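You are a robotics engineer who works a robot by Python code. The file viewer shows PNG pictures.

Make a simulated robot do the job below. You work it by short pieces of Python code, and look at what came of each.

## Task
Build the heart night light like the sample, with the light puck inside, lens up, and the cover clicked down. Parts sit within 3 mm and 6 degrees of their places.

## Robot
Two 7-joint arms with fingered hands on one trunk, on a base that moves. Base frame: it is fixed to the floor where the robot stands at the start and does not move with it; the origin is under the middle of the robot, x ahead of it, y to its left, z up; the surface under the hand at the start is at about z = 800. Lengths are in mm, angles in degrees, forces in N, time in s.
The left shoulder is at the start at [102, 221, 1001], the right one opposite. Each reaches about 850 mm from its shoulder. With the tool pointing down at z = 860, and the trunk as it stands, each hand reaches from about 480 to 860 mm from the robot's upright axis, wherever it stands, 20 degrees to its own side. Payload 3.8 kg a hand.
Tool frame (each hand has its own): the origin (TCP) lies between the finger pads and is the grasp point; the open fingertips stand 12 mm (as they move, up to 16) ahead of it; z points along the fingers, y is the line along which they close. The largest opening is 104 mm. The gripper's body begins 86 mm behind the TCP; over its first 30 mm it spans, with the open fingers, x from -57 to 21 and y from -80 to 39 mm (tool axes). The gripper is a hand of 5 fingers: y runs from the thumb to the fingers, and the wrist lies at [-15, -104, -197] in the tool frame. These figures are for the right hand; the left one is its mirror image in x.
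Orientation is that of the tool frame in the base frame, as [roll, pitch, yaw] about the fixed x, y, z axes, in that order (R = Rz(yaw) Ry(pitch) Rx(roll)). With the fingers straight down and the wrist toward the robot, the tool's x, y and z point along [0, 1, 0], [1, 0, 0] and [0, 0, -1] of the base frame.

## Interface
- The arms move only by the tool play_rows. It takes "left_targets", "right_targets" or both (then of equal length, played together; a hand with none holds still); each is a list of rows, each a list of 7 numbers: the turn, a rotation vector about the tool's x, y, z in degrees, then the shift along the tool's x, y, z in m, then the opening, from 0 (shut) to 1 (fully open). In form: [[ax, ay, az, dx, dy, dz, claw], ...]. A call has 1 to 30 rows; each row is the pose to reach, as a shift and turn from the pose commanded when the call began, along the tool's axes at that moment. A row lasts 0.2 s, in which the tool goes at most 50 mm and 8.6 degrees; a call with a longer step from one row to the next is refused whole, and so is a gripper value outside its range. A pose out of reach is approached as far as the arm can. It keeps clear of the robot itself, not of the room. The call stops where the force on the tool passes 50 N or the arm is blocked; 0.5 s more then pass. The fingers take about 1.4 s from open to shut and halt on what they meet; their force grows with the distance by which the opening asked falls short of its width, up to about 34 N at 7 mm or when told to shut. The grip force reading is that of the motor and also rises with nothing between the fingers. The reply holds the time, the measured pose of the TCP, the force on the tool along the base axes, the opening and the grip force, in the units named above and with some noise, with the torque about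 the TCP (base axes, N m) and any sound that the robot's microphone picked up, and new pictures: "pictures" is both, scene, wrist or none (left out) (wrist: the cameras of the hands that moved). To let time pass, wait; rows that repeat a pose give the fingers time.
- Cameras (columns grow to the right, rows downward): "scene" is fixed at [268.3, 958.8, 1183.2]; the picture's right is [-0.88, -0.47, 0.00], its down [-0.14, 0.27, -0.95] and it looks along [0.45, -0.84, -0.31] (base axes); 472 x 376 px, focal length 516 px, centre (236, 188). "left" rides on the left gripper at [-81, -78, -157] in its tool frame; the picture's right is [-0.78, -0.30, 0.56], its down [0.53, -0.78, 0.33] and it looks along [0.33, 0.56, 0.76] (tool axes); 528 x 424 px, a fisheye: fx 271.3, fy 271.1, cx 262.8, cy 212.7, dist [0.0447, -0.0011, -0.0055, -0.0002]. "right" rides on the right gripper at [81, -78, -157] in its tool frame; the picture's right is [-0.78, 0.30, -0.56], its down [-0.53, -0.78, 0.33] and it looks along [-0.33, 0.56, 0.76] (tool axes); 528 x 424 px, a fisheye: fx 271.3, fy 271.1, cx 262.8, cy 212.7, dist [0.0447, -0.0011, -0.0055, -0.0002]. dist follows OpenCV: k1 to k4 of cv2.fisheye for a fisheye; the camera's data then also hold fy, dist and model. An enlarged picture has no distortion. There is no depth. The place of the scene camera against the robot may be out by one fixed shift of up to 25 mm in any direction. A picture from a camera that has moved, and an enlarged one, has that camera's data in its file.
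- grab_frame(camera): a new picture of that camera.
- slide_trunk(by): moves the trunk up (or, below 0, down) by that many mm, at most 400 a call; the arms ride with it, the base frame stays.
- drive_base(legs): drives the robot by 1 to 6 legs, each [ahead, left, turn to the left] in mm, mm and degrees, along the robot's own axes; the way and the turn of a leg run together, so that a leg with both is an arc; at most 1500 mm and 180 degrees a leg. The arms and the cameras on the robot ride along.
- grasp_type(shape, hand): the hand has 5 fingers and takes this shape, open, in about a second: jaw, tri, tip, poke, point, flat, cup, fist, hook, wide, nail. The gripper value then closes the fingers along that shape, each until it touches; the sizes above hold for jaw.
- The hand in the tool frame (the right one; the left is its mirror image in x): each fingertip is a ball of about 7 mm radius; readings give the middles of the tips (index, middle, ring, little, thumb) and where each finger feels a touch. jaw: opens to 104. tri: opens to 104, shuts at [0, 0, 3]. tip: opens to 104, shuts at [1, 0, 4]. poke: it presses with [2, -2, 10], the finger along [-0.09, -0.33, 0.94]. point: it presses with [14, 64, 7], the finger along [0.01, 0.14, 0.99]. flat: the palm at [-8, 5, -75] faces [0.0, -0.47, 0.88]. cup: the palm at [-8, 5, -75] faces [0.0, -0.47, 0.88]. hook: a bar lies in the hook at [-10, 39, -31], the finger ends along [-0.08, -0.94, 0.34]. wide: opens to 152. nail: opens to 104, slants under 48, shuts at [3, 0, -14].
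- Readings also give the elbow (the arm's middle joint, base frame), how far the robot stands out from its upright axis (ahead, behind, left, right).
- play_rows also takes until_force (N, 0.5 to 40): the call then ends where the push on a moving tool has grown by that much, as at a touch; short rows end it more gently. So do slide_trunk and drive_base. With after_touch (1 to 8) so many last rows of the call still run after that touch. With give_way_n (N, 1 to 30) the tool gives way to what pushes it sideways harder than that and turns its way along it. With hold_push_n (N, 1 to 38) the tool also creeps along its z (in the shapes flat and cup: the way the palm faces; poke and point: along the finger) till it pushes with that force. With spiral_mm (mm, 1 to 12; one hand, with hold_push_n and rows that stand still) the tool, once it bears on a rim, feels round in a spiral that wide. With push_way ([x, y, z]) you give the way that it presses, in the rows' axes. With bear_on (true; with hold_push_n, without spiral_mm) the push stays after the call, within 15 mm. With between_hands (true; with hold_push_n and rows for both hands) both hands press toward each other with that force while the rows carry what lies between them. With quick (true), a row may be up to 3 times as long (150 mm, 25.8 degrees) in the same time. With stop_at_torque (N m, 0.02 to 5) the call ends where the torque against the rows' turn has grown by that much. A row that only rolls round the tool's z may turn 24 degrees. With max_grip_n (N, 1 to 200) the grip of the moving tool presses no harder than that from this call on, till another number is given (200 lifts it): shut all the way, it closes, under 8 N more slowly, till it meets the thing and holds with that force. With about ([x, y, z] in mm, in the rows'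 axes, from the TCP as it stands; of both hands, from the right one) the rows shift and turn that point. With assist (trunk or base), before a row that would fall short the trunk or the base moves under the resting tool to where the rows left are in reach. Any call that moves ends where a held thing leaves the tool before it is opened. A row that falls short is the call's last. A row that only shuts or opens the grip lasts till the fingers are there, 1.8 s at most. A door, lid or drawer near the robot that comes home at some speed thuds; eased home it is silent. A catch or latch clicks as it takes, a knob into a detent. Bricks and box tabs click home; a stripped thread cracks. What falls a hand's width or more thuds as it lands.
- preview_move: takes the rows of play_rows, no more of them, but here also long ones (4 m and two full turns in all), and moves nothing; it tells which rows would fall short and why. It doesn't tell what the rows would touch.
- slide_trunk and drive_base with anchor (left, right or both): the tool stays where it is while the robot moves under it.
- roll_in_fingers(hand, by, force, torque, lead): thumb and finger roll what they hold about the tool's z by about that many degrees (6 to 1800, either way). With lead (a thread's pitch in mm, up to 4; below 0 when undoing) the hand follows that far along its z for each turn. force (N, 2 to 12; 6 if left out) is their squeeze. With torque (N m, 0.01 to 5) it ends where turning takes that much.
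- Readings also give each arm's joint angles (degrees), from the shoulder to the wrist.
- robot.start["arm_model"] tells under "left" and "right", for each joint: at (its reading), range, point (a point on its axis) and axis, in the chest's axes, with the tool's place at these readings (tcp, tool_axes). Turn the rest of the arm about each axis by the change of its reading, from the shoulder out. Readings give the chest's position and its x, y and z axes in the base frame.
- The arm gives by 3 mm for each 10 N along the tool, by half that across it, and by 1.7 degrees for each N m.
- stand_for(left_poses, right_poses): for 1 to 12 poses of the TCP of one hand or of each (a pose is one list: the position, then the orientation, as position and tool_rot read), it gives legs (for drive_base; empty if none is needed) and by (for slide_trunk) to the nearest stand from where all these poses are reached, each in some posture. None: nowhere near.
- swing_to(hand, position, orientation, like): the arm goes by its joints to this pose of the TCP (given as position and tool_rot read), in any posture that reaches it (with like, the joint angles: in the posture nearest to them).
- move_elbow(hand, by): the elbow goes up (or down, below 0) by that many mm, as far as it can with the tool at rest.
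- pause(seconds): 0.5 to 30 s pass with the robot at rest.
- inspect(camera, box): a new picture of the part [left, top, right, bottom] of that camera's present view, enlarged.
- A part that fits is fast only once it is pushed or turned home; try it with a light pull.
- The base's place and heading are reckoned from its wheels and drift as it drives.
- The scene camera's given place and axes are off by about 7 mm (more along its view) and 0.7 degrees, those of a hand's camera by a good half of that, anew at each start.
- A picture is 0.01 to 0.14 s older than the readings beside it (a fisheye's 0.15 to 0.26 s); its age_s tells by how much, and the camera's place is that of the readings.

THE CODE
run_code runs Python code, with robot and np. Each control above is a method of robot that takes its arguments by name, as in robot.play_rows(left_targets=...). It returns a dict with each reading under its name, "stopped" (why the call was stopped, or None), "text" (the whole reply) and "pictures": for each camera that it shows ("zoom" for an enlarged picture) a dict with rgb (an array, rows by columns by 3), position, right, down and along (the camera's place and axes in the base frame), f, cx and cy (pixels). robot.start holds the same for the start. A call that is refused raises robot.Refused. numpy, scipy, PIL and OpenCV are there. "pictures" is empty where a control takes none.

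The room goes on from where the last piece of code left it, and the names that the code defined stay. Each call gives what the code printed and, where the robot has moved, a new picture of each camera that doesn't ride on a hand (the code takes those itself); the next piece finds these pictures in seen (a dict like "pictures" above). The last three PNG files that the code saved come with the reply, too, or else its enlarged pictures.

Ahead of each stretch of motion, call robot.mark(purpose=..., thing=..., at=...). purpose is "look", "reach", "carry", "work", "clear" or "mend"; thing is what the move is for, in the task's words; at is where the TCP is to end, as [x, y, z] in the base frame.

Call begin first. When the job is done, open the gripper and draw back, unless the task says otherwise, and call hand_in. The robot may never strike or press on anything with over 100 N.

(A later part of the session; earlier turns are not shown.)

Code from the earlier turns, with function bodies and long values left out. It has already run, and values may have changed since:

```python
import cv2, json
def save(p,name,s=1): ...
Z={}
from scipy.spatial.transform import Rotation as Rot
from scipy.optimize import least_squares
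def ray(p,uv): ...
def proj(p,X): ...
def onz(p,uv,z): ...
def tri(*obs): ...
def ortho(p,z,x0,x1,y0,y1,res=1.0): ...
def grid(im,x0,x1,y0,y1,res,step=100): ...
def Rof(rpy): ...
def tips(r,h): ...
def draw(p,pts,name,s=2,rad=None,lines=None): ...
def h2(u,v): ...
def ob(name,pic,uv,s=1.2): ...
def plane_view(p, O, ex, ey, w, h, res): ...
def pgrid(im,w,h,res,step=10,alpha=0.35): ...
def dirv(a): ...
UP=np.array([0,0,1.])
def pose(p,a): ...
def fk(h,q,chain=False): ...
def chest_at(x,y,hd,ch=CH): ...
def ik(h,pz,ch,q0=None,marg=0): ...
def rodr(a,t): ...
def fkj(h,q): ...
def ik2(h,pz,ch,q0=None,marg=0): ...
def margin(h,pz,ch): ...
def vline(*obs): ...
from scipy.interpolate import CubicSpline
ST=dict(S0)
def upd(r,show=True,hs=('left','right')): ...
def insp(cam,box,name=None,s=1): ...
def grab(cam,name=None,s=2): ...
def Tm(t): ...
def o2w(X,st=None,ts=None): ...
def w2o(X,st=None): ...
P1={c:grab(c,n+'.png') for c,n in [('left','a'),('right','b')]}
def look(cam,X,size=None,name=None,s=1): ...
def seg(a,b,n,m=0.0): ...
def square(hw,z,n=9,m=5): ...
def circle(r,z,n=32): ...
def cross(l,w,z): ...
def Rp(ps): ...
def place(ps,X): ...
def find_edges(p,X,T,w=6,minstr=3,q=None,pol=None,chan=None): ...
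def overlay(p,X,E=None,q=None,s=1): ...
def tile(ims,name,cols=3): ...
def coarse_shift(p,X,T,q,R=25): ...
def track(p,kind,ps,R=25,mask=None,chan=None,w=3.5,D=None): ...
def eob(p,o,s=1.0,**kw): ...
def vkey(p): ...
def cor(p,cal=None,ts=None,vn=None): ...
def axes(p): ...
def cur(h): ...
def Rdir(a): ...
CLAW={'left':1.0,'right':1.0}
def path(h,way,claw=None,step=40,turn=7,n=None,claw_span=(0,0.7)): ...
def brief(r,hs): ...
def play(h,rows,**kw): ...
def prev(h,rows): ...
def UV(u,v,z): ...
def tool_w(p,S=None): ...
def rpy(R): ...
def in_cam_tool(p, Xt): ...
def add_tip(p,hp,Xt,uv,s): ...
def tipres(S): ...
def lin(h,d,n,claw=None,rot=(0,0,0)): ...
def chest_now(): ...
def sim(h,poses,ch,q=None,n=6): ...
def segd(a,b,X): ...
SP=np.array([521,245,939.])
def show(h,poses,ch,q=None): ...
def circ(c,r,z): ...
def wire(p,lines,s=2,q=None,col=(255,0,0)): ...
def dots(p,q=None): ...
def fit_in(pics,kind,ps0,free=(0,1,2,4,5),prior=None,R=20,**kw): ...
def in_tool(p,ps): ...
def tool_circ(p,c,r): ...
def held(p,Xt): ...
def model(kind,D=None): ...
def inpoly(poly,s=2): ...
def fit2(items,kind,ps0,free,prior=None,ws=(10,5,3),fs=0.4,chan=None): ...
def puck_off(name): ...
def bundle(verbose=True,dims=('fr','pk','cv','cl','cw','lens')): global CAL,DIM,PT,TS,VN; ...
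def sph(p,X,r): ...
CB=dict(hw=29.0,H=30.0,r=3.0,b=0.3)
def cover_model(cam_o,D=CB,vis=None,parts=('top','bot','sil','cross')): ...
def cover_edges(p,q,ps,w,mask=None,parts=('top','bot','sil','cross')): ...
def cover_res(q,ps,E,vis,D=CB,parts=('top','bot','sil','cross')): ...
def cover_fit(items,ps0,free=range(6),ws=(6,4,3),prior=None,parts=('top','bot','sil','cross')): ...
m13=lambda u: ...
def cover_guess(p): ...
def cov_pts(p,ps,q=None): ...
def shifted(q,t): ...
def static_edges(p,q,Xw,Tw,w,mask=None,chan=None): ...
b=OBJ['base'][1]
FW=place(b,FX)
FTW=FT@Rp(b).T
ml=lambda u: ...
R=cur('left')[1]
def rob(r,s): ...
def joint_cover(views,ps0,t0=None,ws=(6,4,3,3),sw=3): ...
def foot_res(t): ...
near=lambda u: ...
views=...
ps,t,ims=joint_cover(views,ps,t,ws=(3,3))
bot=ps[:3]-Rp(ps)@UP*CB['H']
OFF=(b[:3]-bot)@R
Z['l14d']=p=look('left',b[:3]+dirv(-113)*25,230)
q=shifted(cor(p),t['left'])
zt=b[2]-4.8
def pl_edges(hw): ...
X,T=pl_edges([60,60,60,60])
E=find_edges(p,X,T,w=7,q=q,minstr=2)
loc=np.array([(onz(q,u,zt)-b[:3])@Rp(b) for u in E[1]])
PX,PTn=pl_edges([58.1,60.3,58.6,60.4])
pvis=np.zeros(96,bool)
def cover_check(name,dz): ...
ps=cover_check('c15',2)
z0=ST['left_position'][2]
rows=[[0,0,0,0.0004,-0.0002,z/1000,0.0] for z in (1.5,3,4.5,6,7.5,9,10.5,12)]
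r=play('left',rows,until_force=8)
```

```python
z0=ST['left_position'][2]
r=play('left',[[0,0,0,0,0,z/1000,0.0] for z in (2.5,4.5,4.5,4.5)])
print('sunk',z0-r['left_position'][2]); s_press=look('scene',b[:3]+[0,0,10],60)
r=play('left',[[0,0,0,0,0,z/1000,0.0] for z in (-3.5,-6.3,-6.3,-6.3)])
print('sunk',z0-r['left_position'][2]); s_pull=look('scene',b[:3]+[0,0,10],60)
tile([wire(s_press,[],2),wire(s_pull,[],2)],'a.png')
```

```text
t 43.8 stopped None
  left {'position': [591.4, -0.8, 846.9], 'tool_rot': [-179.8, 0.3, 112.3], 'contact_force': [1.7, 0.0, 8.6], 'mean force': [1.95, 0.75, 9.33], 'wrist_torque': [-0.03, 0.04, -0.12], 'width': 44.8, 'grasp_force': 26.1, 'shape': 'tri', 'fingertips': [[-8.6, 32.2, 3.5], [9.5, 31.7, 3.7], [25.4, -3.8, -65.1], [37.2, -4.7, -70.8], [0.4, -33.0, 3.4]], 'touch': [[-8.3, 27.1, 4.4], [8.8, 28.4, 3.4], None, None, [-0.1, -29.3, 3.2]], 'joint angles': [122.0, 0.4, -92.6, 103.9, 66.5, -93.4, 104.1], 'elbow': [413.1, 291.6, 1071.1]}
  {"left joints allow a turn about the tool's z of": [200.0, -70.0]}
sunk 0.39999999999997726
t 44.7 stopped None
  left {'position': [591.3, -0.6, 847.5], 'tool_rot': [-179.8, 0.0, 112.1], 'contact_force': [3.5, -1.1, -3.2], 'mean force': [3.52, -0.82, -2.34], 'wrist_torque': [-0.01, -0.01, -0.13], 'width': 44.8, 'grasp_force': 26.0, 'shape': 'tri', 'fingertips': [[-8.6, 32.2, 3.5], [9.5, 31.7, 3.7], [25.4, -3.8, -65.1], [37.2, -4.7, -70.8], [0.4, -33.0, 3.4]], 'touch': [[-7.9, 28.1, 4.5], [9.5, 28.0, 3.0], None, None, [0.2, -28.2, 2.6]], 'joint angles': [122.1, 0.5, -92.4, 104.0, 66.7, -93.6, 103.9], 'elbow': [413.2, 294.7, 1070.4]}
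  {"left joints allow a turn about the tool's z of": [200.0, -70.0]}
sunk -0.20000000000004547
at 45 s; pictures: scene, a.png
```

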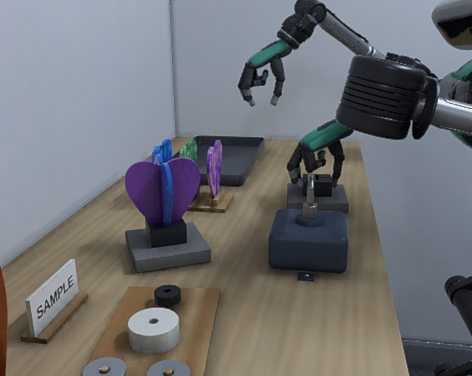

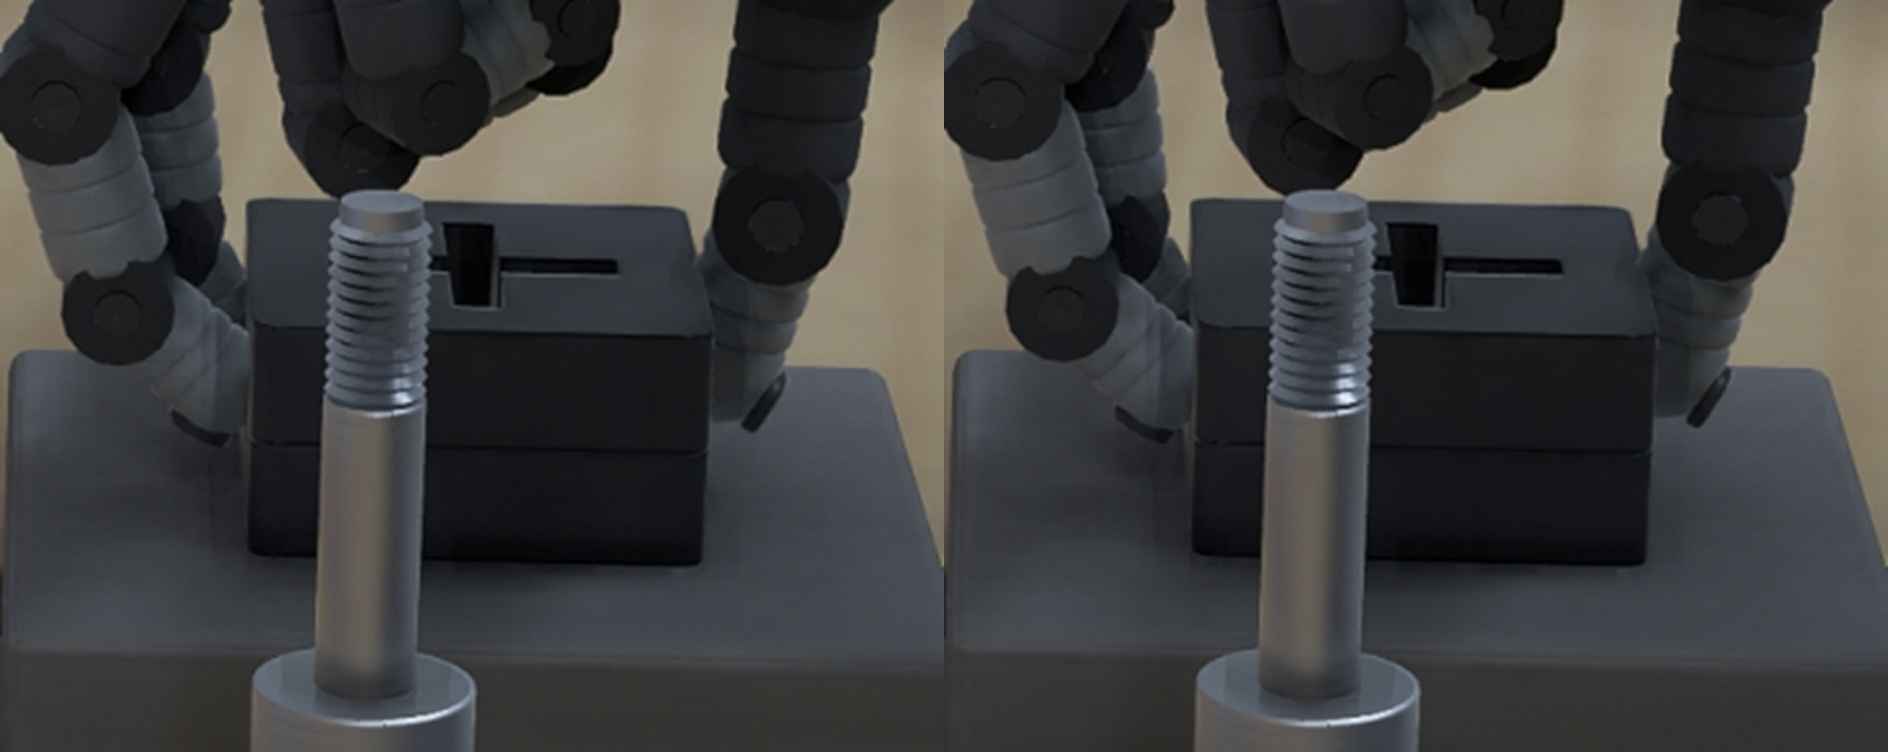

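```python
from scipy.interpolate import splprep,splev
HS=dict(th=3.0,tw=18.,tz=16.,sw=24.,slot=3.3,sz=56.,
        R=np.array([44.5,44.,48.,54.5,58.,55.,48.,42.5,40.5]))
# lobe outline in polar form about (0,70); angles from the shoulder up to the notch
def lobe_pts(D):
    a0=np.arctan2(D['tz']-70,D['sw']); ang=np.radians([-45,-25,-5,12,28,45,62,78,90])
    A=np.concatenate([[a0],ang]); Rr=np.concatenate([[np.hypot(D['sw'],D['tz']-70)],D['R']])
    return np.stack([Rr*np.cos(A),70+Rr*np.sin(A)],1)
HS['R']=np.array([51.5,51.5,56.5,60.5,62.5,60.,53.5,45.,40.5])
def heart_half(D,kind,n=40):
    Pp=lobe_pts(D); s=np.concatenate([[0],np.cumsum(np.linalg.norm(np.diff(Pp,axis=0),axis=1))]); cs=CubicSpline(s,Pp,bc_type='natural')
    ss=np.linspace(2.5,s[-1]-(9 if kind=='blue' else 3),n); X=list(cs(ss)); T=list(cs(ss,1)); tag=['lobe']*n
    def add(a,b_,k,m,name):
        for x,t_ in seg(a,b_,k,m): X.append(x);T.append(t_);tag.append(name)
    add((D['slot']+1 if kind=='purple' else -0.5,0),(D['tw'],0),6,2.5,'bot'); add((D['tw'],0),(D['tw'],D['tz']),5,3.5,'tab'); add((D['tw'],D['tz']),(D['sw'],D['tz']),2,2.3,'sh')
    if kind=='purple': add((D['slot'],D['sz']),(D['slot'],0),12,6,'slot')
    else: add((D['slot'],104),(D['slot'],D['sz']),10,5,'slot')
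    X=np.array(X);T=np.array(T); T/=np.linalg.norm(T,axis=1)[:,None]
    return X,T,np.array(tag)
def heart_model(cam_o,kind,D=None,vis=None):
    D=D or HS; X,T,tag=heart_half(D,kind); N=np.stack([T[:,1],-T[:,0]],1)
    X=np.vstack([X,X*[-1,1]]);T=np.vstack([T,T*[-1,1]]);N=np.vstack([N,N*[-1,1]]);tag=np.concatenate([tag,tag])
    v=cam_o if vis is None else vis
    facing=((v[[0,2]]-X)*N).sum(1)>0
    y=np.sign(v[1])*D['th']*np.where(facing,-1,1)
    if abs(v[1])<D['th']: y=np.full(len(X),D['th'])
    return np.stack([X[:,0],y,X[:,1]],1),np.stack([T[:,0],0*y,T[:,1]],1),tag
# heart pose: x,y,z of the tab's bottom middle; yaw of its width axis; turn about the width axis; turn about its normal
def heart_edges(p,q,ps,kind,w,mask=None,chan=None):
    co=(q['position']-ps[:3])@Rp(ps); X,T,tag=heart_model(co,kind); Xw=place(ps,X)
    ok=np.ones(len(X),bool) if mask is None else mask(proj(q,Xw),X,tag)
    idx=np.nonzero(ok)[0]; E=find_edges(p,Xw[idx],(T@Rp(ps).T)[idx],w=w,q=q,minstr=3,chan=chan)
    return (idx[E[0]],E[1],E[2]),co,tag
def heart_res(q,ps,kind,E,vis,D=None):
    X=heart_model(vis,kind,D)[0]; return ((proj(q,place(ps,X[E[0]]))-E[1])*E[2]).sum(1)
def heart_pts(q,ps,kind): return place(ps,heart_model((q['position']-ps[:3])@Rp(ps),kind)[0])
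O=(PT['pslot_l']+PT['pslot_r'])/2+dirv(18.1)*3
hp_=np.array([O[0],O[1],O[2]-56,18.1-90,0,0]); print(hp_)
pics=[Z[k] for k in('r_rack2','l_rack2','r1_rack','r11_rack','s_rack')]
mk=lambda uv,X,tag:(X[:,2]>19)
keys=['th','sw','slot']; GC=np.array([0.5,-1,0.5])
for w in(8,5,3,3):
    Es=[heart_edges(p,cor(p),hp_,'purple',w,mk,GC) for p in pics]
    def f(x,det=False):
        a=hp_.copy(); a[[0,1,3,4,5]]=x[:5]; D=dict(HS); D.update(zip(keys,x[5:8])); D['R']=x[8:17]
        r=[heart_res(shifted(cor(p),x[17+3*i:20+3*i]),a,'purple',E,co,D) for i,(p,(E,co,tag)) in enumerate(zip(pics,Es))]
        return r if det else np.concatenate([rob(np.concatenate(r),0.5*w/3),x[17:]/0.3,[(x[6]-24)/0.2]])
    s=least_squares(f,np.concatenate([hp_[[0,1,3,4,5]],[HS[k] for k in keys],HS['R'],np.zeros(15)]),x_scale='jac')
    hp_[[0,1,3,4,5]]=s.x[:5]; HS.update(zip(keys,s.x[5:8])); HS['R']=s.x[8:17]
with np.printoptions(precision=2): print(hp_,HS,s.x[17:],[float(np.median(np.abs(r))) for r in f(s.x,True)],lobe_pts(HS))
PUR=hp_.copy()
tile([overlay(p,heart_pts(shifted(cor(p),s.x[17+3*i:20+3*i]),hp_,'purple'),E[0],q=shifted(cor(p),s.x[17+3*i:20+3*i])) for i,(p,E) in enumerate(zip(pics,Es))],'a.png')
```

```text
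[780.3  92.8 808.5 -71.9   0.    0. ]
[780.15  93.14 808.48 -72.09   0.1    0.08] {'th': np.float64(2.952028115245217), 'tw': 18.0, 'tz': 16.0, 'sw': np.float64(23.997177390297608), 'slot': np.float64(3.4969914979090215), 'sz': 56.0, 'R': array([51.46, 50.63, 54.38, 60.47, 64.84, 63.73, 55.22, 45.06, 40.01])} [ 0.04  0.26  0.02 -0.05 -0.11 -0.12 -0.    0.13  0.11  0.04 -0.25 -0.04 -0.03 -0.03  0.04] [0.1423281630102205, 0.23024768709808946, 0.13007728301663168, 0.23123579255873528, 0.1954239776538243] [[ 24.    16.  ]
 [ 36.39  33.61]
 [ 45.89  48.6 ]
 [ 54.17  65.26]
 [ 59.15  82.57]
 [ 57.25 100.44]
 [ 45.07 115.07]
 [ 25.92 118.76]
 [  9.37 114.07]
 [  0.   110.01]]
at 45 s; pictures: a.png
```

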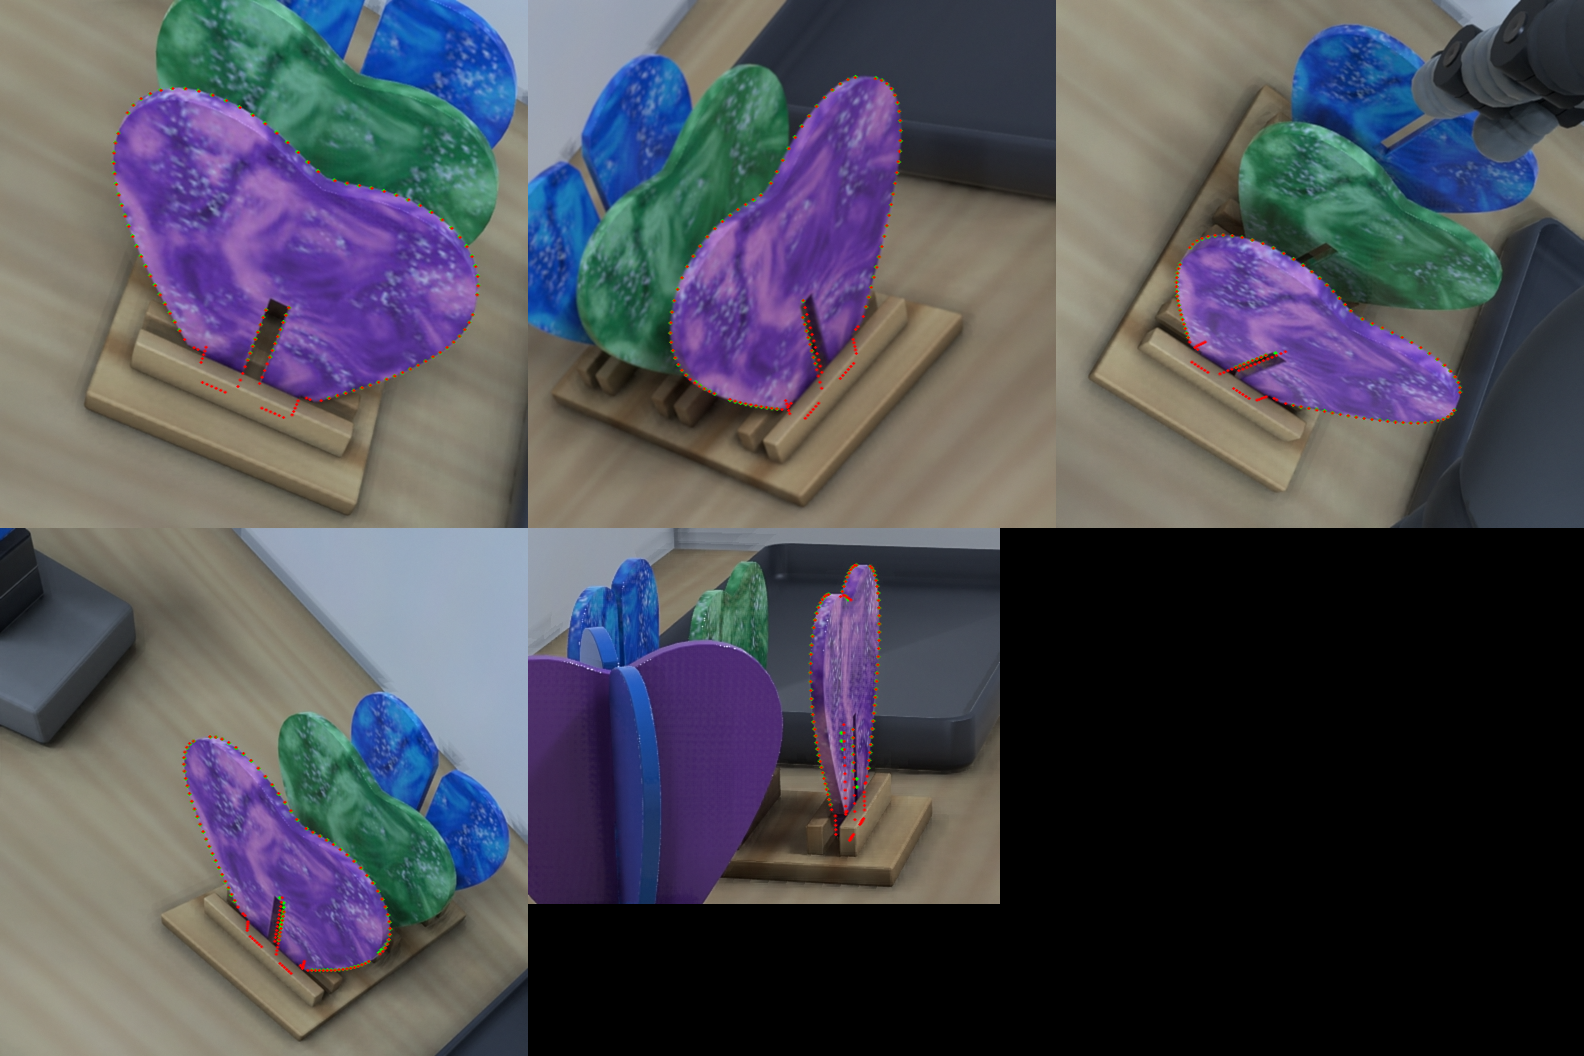

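```python
def heart_fit(items,ps0,kind,free=range(6),ws=(8,5,3,3),prior=None,chan=None,ts=0.3,t0=None):
    """items: (picture, camera, mask); each picture may shift by ts mm"""
    ps=np.array(ps0,float); free=list(free); nf=len(free); t=np.zeros((len(items),3))
    for w in ws:
        Es=[heart_edges(p,shifted(q,t[i]),ps,kind,w,m,chan) for i,(p,q,m) in enumerate(items)]
        def f(x,det=False):
            a=ps.copy(); a[free]=x[:nf]
            r=[heart_res(shifted(q,x[nf+3*i:nf+3*i+3]),a,kind,E,co) for i,((p,q,m),(E,co,tag)) in enumerate(zip(items,Es))]
            if det: return r
            return np.concatenate([rob(np.concatenate(r),0.5*w/3)*0.5,x[nf:]/ts*0.4]+([(a-np.array(ps0))/np.array(prior)*0.4] if prior is not None else []))
        s=least_squares(f,np.concatenate([ps[free],t.ravel()]),x_scale='jac'); ps[free]=s.x[:nf]; t=s.x[nf:].reshape(-1,3)
    sd=np.sqrt(np.diag(np.linalg.pinv(s.jac.T@s.jac)))[:nf]*0.4
    with np.printoptions(precision=2): print(kind,ps,'sd',sd,'shift',t.ravel(),[(len(r),round(float(np.median(np.abs(r))),2)) for r in f(s.x,True)])
    return ps,[overlay(p,heart_pts(shifted(q,t[i]),ps,kind),E[0],q=shifted(q,t[i])) for i,((p,q,m),E) in enumerate(zip(items,Es))]
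BCH=np.array([-0.8,-0.2,1.0])
g=PUR.copy(); g[:3]+=dirv(18)*110
items=[(Z['r1_rack'],cor(Z['r1_rack']),lambda uv,X,tag:(X[:,2]>70)&(tag=='lobe')&((uv[:,0]<350)|(uv[:,1]>170))),(Z['r11_rack'],cor(Z['r11_rack']),lambda uv,X,tag:(X[:,2]>80)),(Z['s_rack'],cor(Z['s_rack']),lambda uv,X,tag:(uv[:,1]<100)&(tag=='lobe')),(Z['r_rack'],cor(Z['r_rack']),lambda uv,X,tag:(X[:,2]>85))]
BLU,ims=heart_fit(items,g,'blue',free=(0,1,3,4,5),prior=[5,5,1,1,1,1],chan=BCH); tile(ims,'a.png',2)
print((BLU[:3]-PUR[:3])@dirv(18),(BLU[:3]-PUR[:3])@dirv(108))
park=w2o(UV(505,95,1010)); p0,R0=cur('left')
wayL=[(p0+[0,0,50],None),(w2o(UV(545,-110,965)),Rdir(15)),(w2o(UV(520,-10,1005)),Rdir(0)),(park,Rdir(-15))]
show('left',[(w[0],R0 if w[1] is None else w[1]) for w in wayL],chest_now())
bl=w2o(BLU[:3]); p0,R0=cur('right')
wayR=[(w2o(UV(820,-230,985)),Rdir(22)),(bl+[0,0,160],Rdir(18)),(bl+[0,0,138],Rdir(18))]
show('right',wayR+[(bl+[0,0,97],Rdir(18)),(bl+[0,0,225],Rdir(18))],chest_now())
```

```text
blue [885.06 127.26 808.48 -71.99   0.31   0.16] sd [0.69 0.33 0.11 0.37 0.15] shift [-0.04  0.17  0.06  0.25 -0.12  0.31 -0.2  -0.19  0.16 -0.01  0.13  0.15] [(28, 0.17), (52, 0.24), (35, 0.11), (48, 0.2)]
110.3198063972034 0.03453974008023859
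[591.3  -0.6 897.5] 22 e 0.0 [125.8   0.6 -87.2 102.1  71.2 -96.8 100.5] elbow [ 406.8  293.1 1090.7] spindle 160
[553.7  60.1 965. ] 15 e 0.0 [129.4  15.9 -78.5 114.1  78.  -98.6  90.1] elbow [ 367.7  362.7 1111. ] spindle 188
[ 499.6  147.9 1005. ] 0 e 0.0 [126.9  39.8 -67.1 127.3  87.9 -94.5  67.2] elbow [ 287.   453.1 1090. ] spindle 234
[ 453.6  243.5 1010. ] -15 e 0.0 [118.5  65.5 -56.4 132.2 101.7 -87.1  35. ] elbow [ 172.8  504.3 1044.3] spindle 284
[852.1  28.8 985. ] 22 e 0.0 [113.7  39.4 -66.6  76.6  66.2 -85.9  32.5] elbow [ 583.6 -260.4 1036. ] spindle 433
[885.8 128.8 968.5] 18 e 0.0 [116.5  17.2 -70.8  49.6  60.7 -80.3  33.4] elbow [ 584.7 -147.6 1051.6] spindle 364
[885.8 128.8 946.5] 18 e 0.0 [114.1  18.8 -71.4  52.6  59.9 -78.9  35.1] elbow [ 587.5 -154.8 1039.7] spindle 358
[885.8 128.8 905.5] 18 e 0.0 [110.1  21.  -72.6  56.8  58.4 -76.1  37.9] elbow [ 590.7 -165.3 1018.8] spindle 345
[ 885.8  128.8 1033.5] 18 e 0.0 [124.3  10.  -69.2  35.2  62.4 -82.9  26.1] elbow [ 567.3 -115.6 1091.9] spindle 352
at 45 s; pictures: a.png
```

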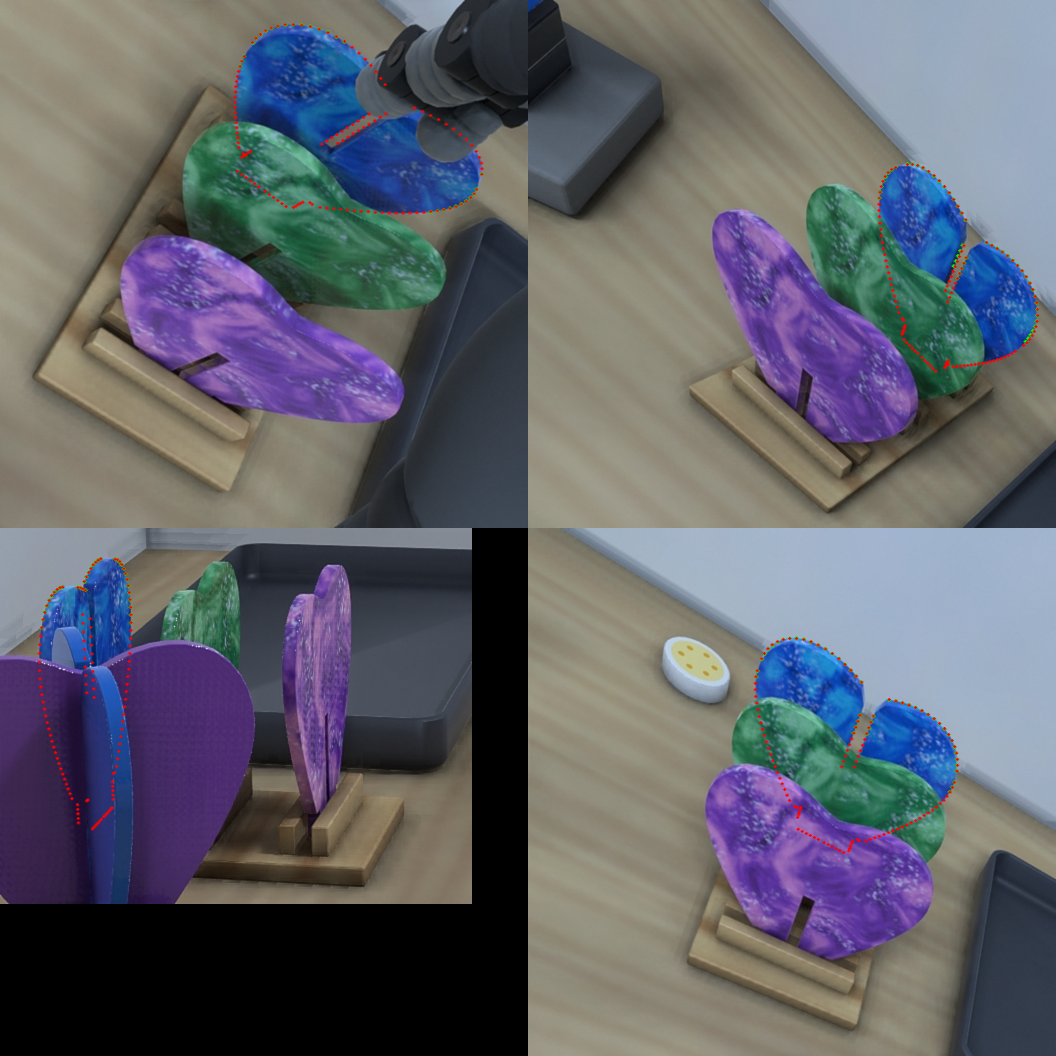

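```python
robot.mark(purpose='clear',thing='cover',at=[float(v) for v in park])
t_=[0,0,0,0,0.001,0.0012]
r=play('left',[t_+[0.0],t_+[0.72]])
p0,R0=cur('left')
wayL=[(p0+[0,0,50],None),(w2o(UV(545,-110,965)),Rdir(15)),(w2o(UV(520,-10,1005)),Rdir(0)),(park,Rdir(-15))]
rl=path('left',wayL,step=44)
rr=path('right',[(w2o(UV(820,-230,985)),Rdir(22)),(bl+[0,0,160],Rdir(18)),(bl+[0,0,140],Rdir(18))],claw=0.27)
rr=[[0,0,0,0,0,0,CLAW['right']]]*5+rr
n=max(len(rl),len(rr)); rl+=[rl[-1]]*(n-len(rl)); rr+=[rr[-1]]*(n-len(rr))
print(n,robot.preview_move(left_targets=rl,right_targets=rr)['text'])
robot.mark(purpose='reach',thing='blue heart',at=[float(bl[0]),float(bl[1]),906.5])
r=upd(robot.play_rows(left_targets=rl,right_targets=rr),False); brief(r,['left','right']); CLAW['right']=0.27
grab('left','a.png'); grab('right','b.png')
```

```text
t 46.6 stopped None
  left {'position': [591.5, -0.6, 847.1], 'tool_rot': [-179.7, 0.0, 112.4], 'contact_force': [-0.6, 0.2, 0.2], 'wrist_torque': [-0.01, -0.02, -0.01], 'width': 75.0, 'grasp_force': 0.0, 'shape': 'tri', 'fingertips': [[-9.0, 44.3, 4.2], [9.4, 44.6, 3.4], [24.8, -6.7, -55.8], [37.0, -7.4, -62.2], [1.1, -45.9, 3.4]], 'joint angles': [122.0, 0.4, -92.5, 103.8, 66.6, -93.6, 104.0], 'elbow': [408.0, 292.2, 1070.3]}
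  {"left joints allow a turn about the tool's z of": [200.0, -70.0]}
15 every row is in reach
left fingertips at the last pose, as now bent (base frame): [[496.0, 223.0, 1006.0], [500.0, 241.0, 1006.0], [454.0, 270.0, 1066.0], [456.0, 281.0, 1072.0], [410.0, 256.0, 1007.0]]
right fingertips at the last pose, as now bent (base frame): [[906.0, 145.0, 942.0], [911.0, 127.0, 943.0], [887.0, 103.0, 1002.0], [889.0, 92.0, 1009.0], [862.0, 121.0, 944.0]]
t 50.3 stopped None
  left {'position': [453.8, 246.1, 1011.0], 'tool_rot': [179.7, -0.2, 75.0], 'contact_force': [-0.4, -0.1, 0.3], 'wrist_torque': [0.03, -0.01, 0.03], 'width': 75.0, 'grasp_force': 0.0, 'shape': 'tri', 'fingertips': [[-9.0, 44.3, 4.2], [9.4, 44.6, 3.4], [25.5, -6.4, -55.3], [37.0, -7.4, -62.2], [1.1, -45.9, 3.4]], 'joint angles': [115.2, 65.6, -54.2, 132.4, 100.5, -87.4, 34.3], 'elbow': [170.1, 503.0, 1045.4]}
  right {'position': [884.5, 129.6, 949.3], 'tool_rot': [-179.9, 0.1, 108.1], 'contact_force': [-1.5, 0.5, 0.7], 'wrist_torque': [-0.01, 0.01, 0.04], 'width': 28.5, 'grasp_force': 0.1, 'shape': 'tri', 'fingertips': [[8.6, 22.2, 4.6], [-9.3, 21.1, 4.1], [-25.4, -6.5, -54.8], [-36.2, -8.0, -62.0], [-0.2, -21.8, 3.4]], 'joint angles': [112.3, 17.8, -68.4, 51.7, 57.4, -79.5, 34.1], 'elbow': [584.3, -151.5, 1038.9]}
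  {"left joints allow a turn about the tool's z of": [170.0, -130.0], "right joints allow a turn about the tool's z of": [40.0, -50.0]}
at 50 s; pictures: scene, a.png, b.png
```

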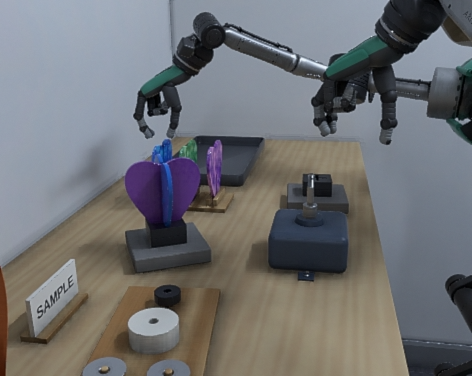

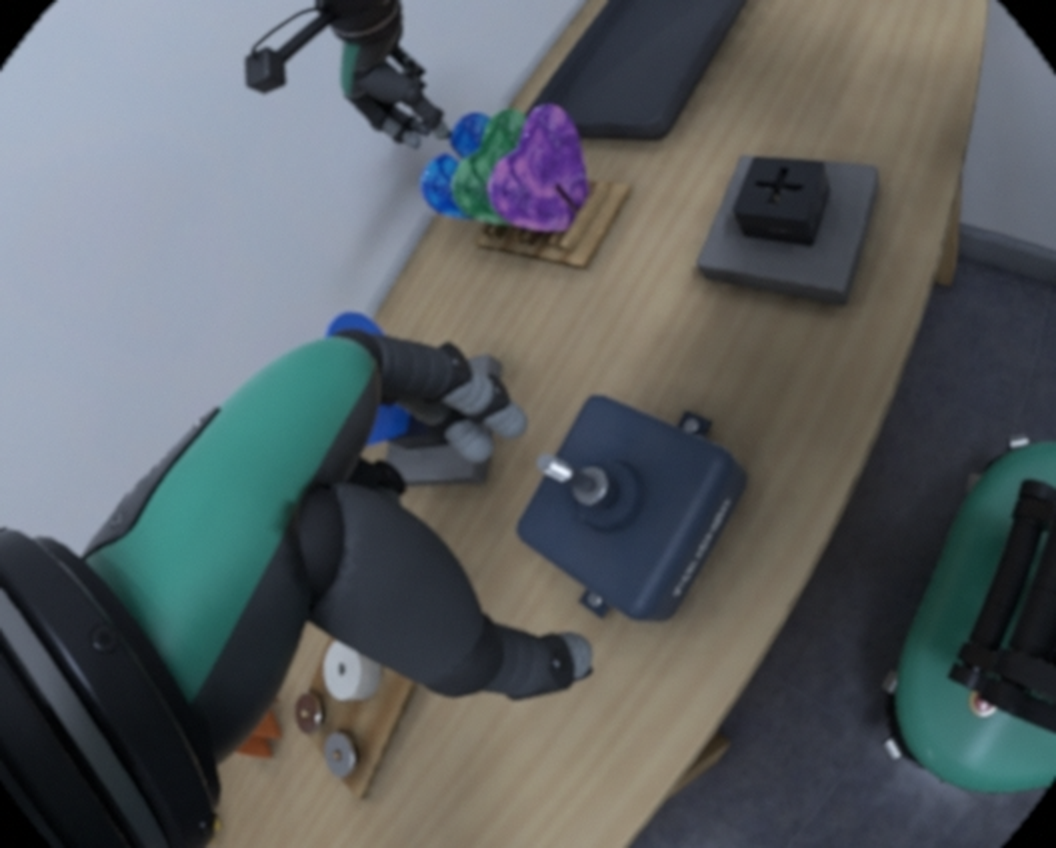

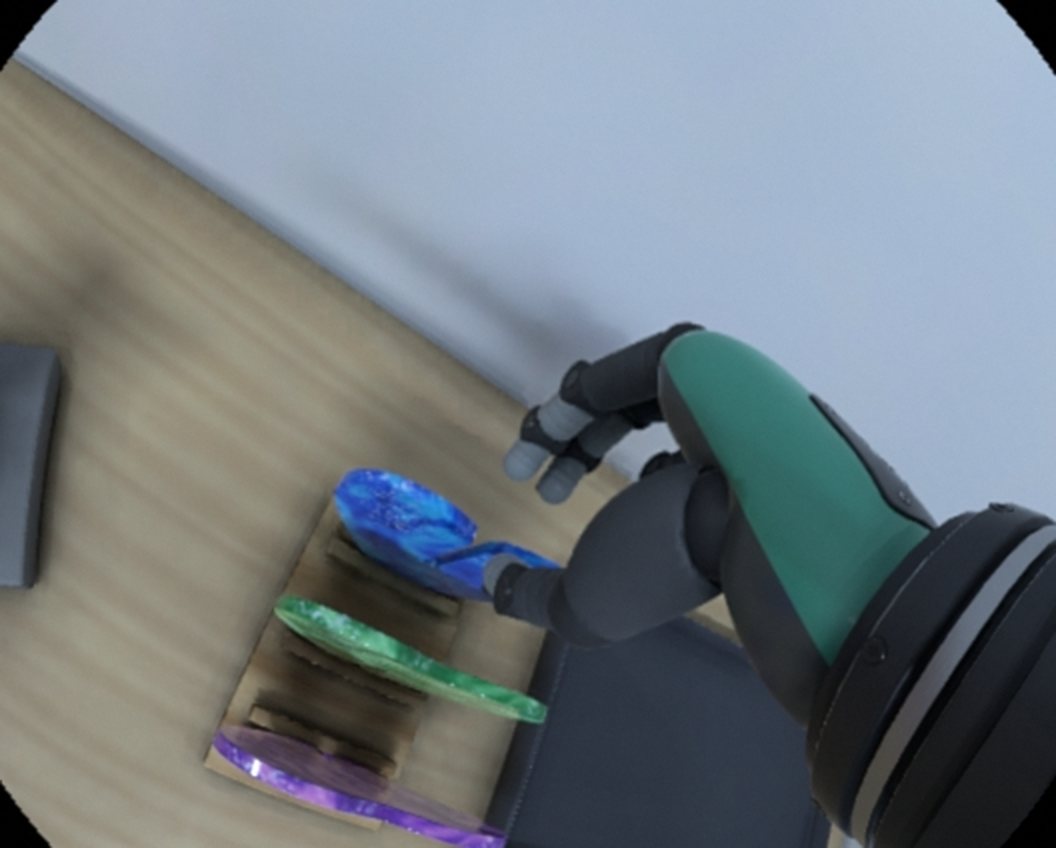

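```python
Z['r16']=hp=look('right',BLU[:3]+[0,0,85],170); Z['s16']=look('scene',BLU[:3]+[0,0,130],79)
ps,ims=heart_fit([(hp,cor(hp),lambda uv,X,tag:(X[:,2]>30)&~inpoly([(600,520),(760,520),(900,400),(1056,400),(1056,800),(600,800)])(uv))],BLU,'blue',free=(0,1,2),ws=(12,6,3,3),chan=BCH,ts=0.001)
o,R=tool_w(hp); print('grip point in tool',(place(ps,np.array([0,0,98.]))-o)@R,rpy(R),'read',o2w(cur('right')[0]))
tile([cv2.resize(ims[0],None,fx=1.8,fy=1.8),wire(Z['s16'],[sph(Z['s16'],X,7) for X in in_cam_tool(hp,np.array(ST['right_fingertips'])[[0,1,4]])+(BLU[:3]-ps[:3])],2)],'a.png')
CVP=np.array([b[0],b[1],b[2]-4.8+CB['H'],b[3],0,0])
Z['l16']=look('left',CVP[:3]-[0,0,15],88); Z['s16b']=look('scene',b[:3]+[0,0,10],60)
tile([overlay(p,cov_pts(p,CVP),s=2)[:,:944] for p in(Z['l16'],Z['s16b'])],'b.png')
```

```text
blue [883.63 127.66 807.5  -71.99   0.31   0.16] sd [0.18 0.07 0.44] shift [0. 0. 0.] [(64, 0.24)]
grip point in tool [-0.6 -1.7 41.5] [-179.9    0.   108. ] read [883.8 128.  949.3]
at 50 s; pictures: a.png, b.png
```

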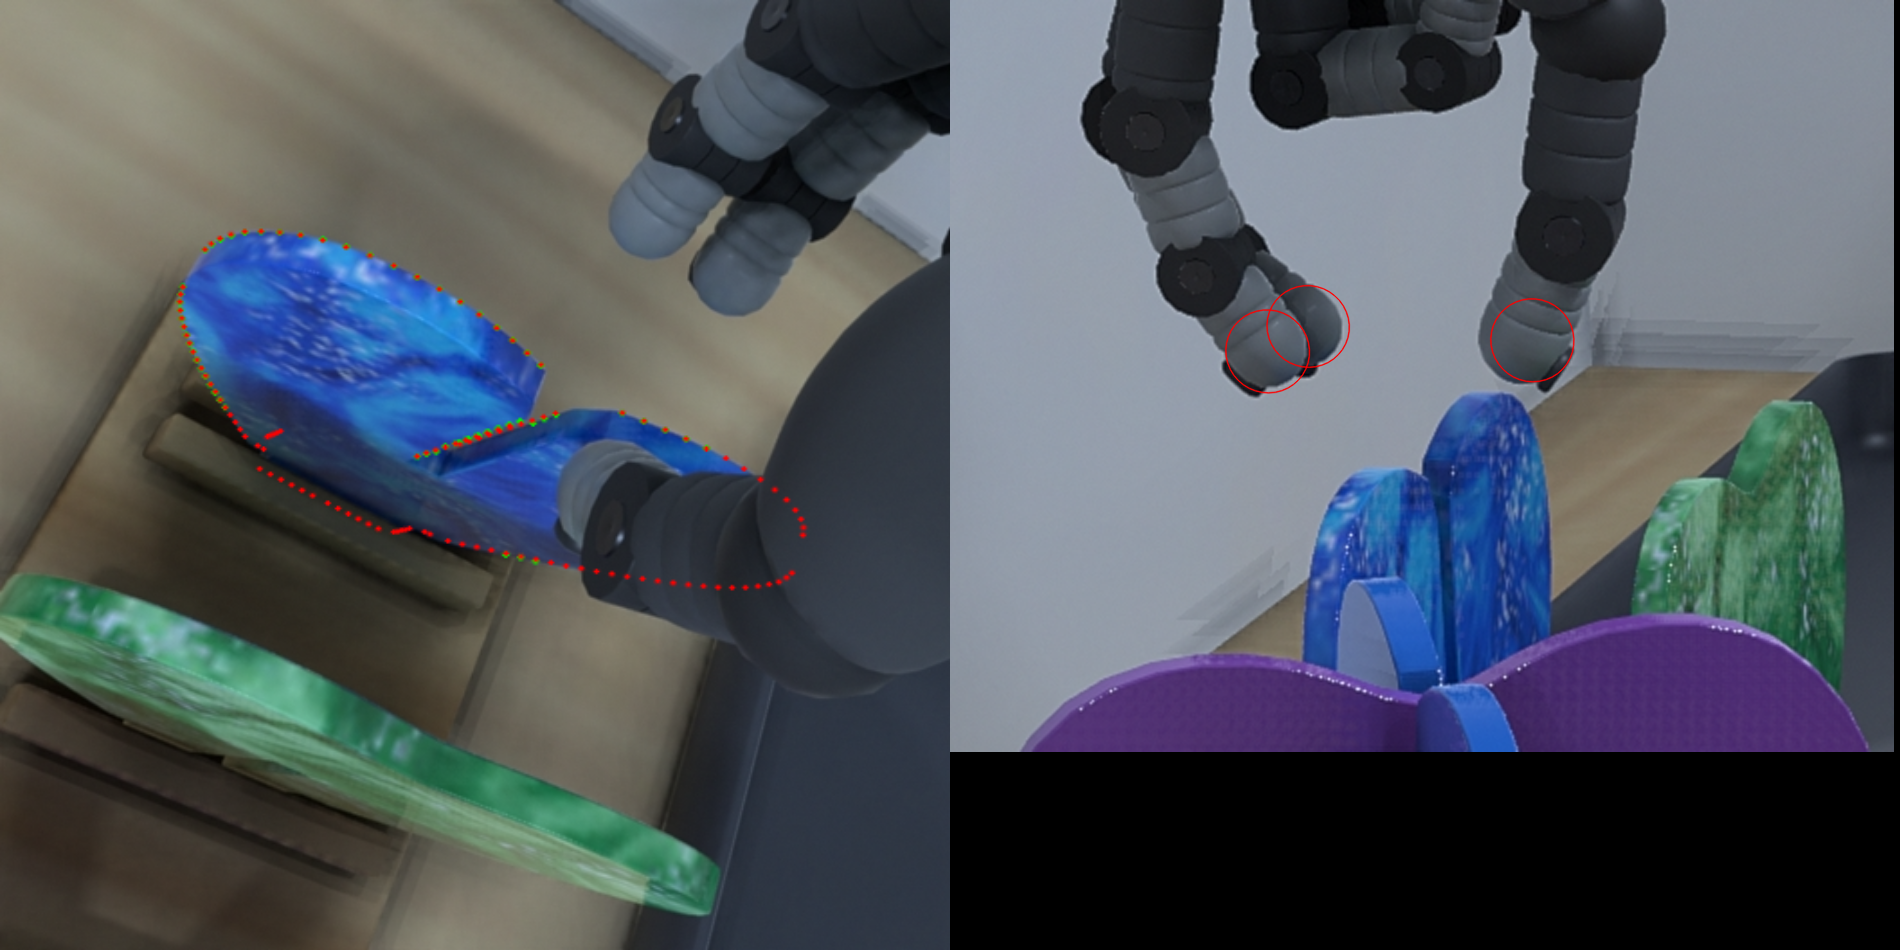

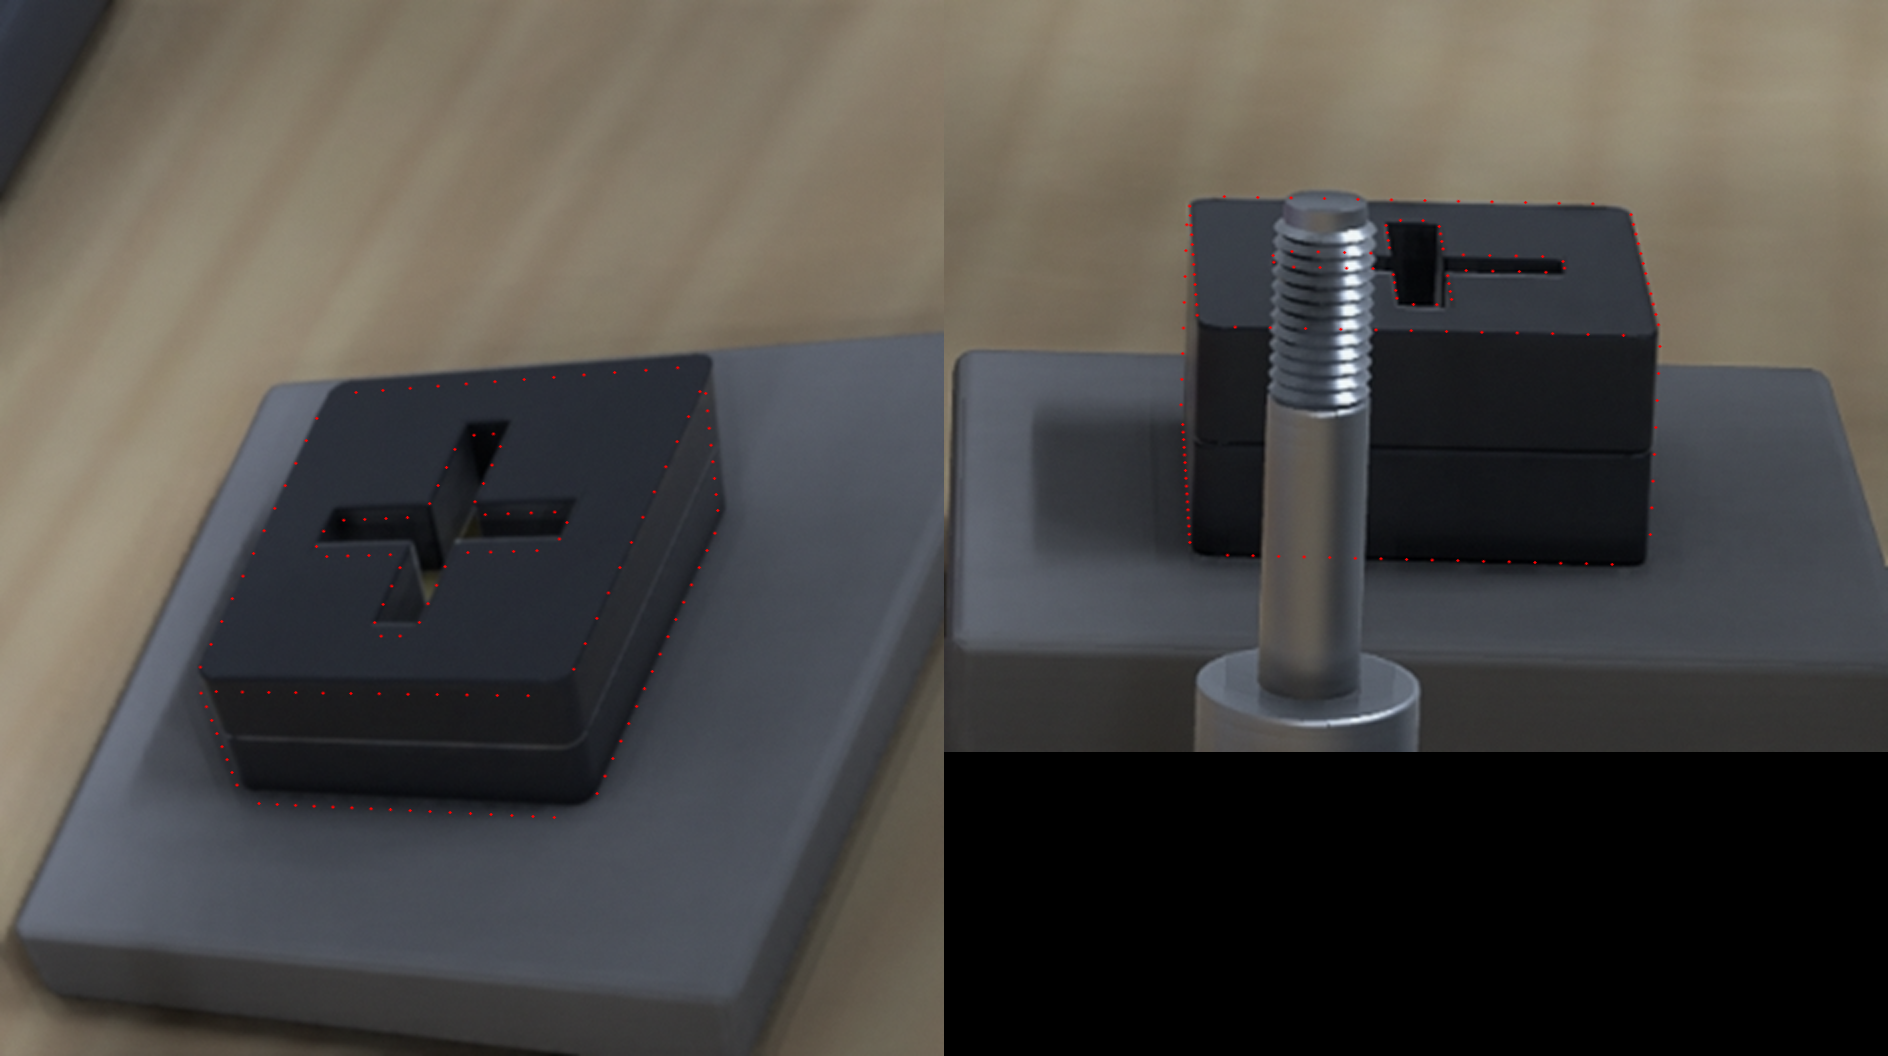

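```python
rows=lin('right',[-0.6,-1.4,42.5],4,claw=0.2)
rows+=[rows[-1][:6]+[0.0]]
r=play('right',rows,max_grip_n=16)
Z['r17']=hp=look('right',BLU[:3]+[0,0,75],200); Z['s17']=look('scene',BLU[:3]+[0,0,110],79)
def handmask(p):
    # true where the picture is not covered by the right hand itself
    poly=np.array([(500,520),(480,560),(480,600),(500,625),(560,650),(600,655),(720,610),(800,730),(830,848),(1056,848),(1056,500),(700,315),(570,355),(520,420),(500,480)])/2.
    g=P1['right']; c=poly.astype(np.float32).reshape(-1,1,2)
    def m(uv):
        d=np.stack([(uv[:,0]-p['cx'])/p['f'],(uv[:,1]-p['cy'])/p['f'],np.ones(len(uv))],1)
        u=proj(dict(position=np.zeros(3),right=[1,0,0],down=[0,1,0],along=[0,0,1],f=g['f'],fy=g['fy'],cx=g['cx'],cy=g['cy'],dist=g['dist'],model='fisheye'),d)
        return np.array([cv2.pointPolygonTest(c,(float(a),float(b_)),True)<-2 for a,b_ in u])
    return m
hm=handmask(hp)
ps,ims=heart_fit([(hp,cor(hp),lambda uv,X,tag:(X[:,2]>22)&hm(uv)&(tag=='lobe'))],BLU,'blue',ws=(12,6,3,3),chan=BCH,ts=0.001,prior=[3,3,3,2,2,1])
def heart_in_tool(p,ps):
    o,R=tool_w(p); Rt=R.T@Rp(ps); Xt=(ps[:3]-o)@R
    e=np.degrees(Rot.from_matrix(Rt@np.diag([-1.,1,-1])).as_rotvec())
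    with np.printoptions(precision=2): print('tab in tool',Xt,'grip point',Xt+Rt@[0,0,97],'turn about tool x,y,z',e)
    return Xt,Rt
HT=heart_in_tool(hp,ps)
tile([cv2.resize(ims[0],None,fx=1.8,fy=1.8),wire(Z['s17'],[],2)],'a.png')
```

```text
t 52.7 stopped None
  right {'position': [882.9, 127.9, 905.4], 'tool_rot': [-179.9, 0.1, 108.1], 'contact_force': [-0.1, 0.0, 0.3], 'wrist_torque': [0.0, 0.01, 0.0], 'width': 0.1, 'grasp_force': 10.3, 'shape': 'tri', 'fingertips': [[7.6, 4.4, 4.3], [-8.3, 3.9, 3.1], [-24.8, -7.2, -58.4], [-35.9, -8.3, -63.4], [0.5, -5.5, 1.2]], 'touch': [[8.7, -0.8, 3.9], [-9.1, -0.6, 2.7], None, None, [-1.9, -5.5, 3.3]], 'joint angles': [109.8, 21.3, -72.1, 57.7, 58.3, -76.6, 38.1], 'elbow': [590.8, -167.9, 1015.8]}
  {"right joints allow a turn about the tool's z of": [50.0, -50.0]}
blue [883.96 125.53 807.05 -72.49   4.48   0.15] sd [1.19 1.46 2.72 0.79 0.43 0.85] shift [0. 0. 0.] [(28, 0.25)]
tab in tool [-1.29  1.36 97.14] grip point [-1.51 -6.27  0.44] turn about tool x,y,z [-4.51  0.15  0.49]
at 53 s; pictures: scene, a.png
```

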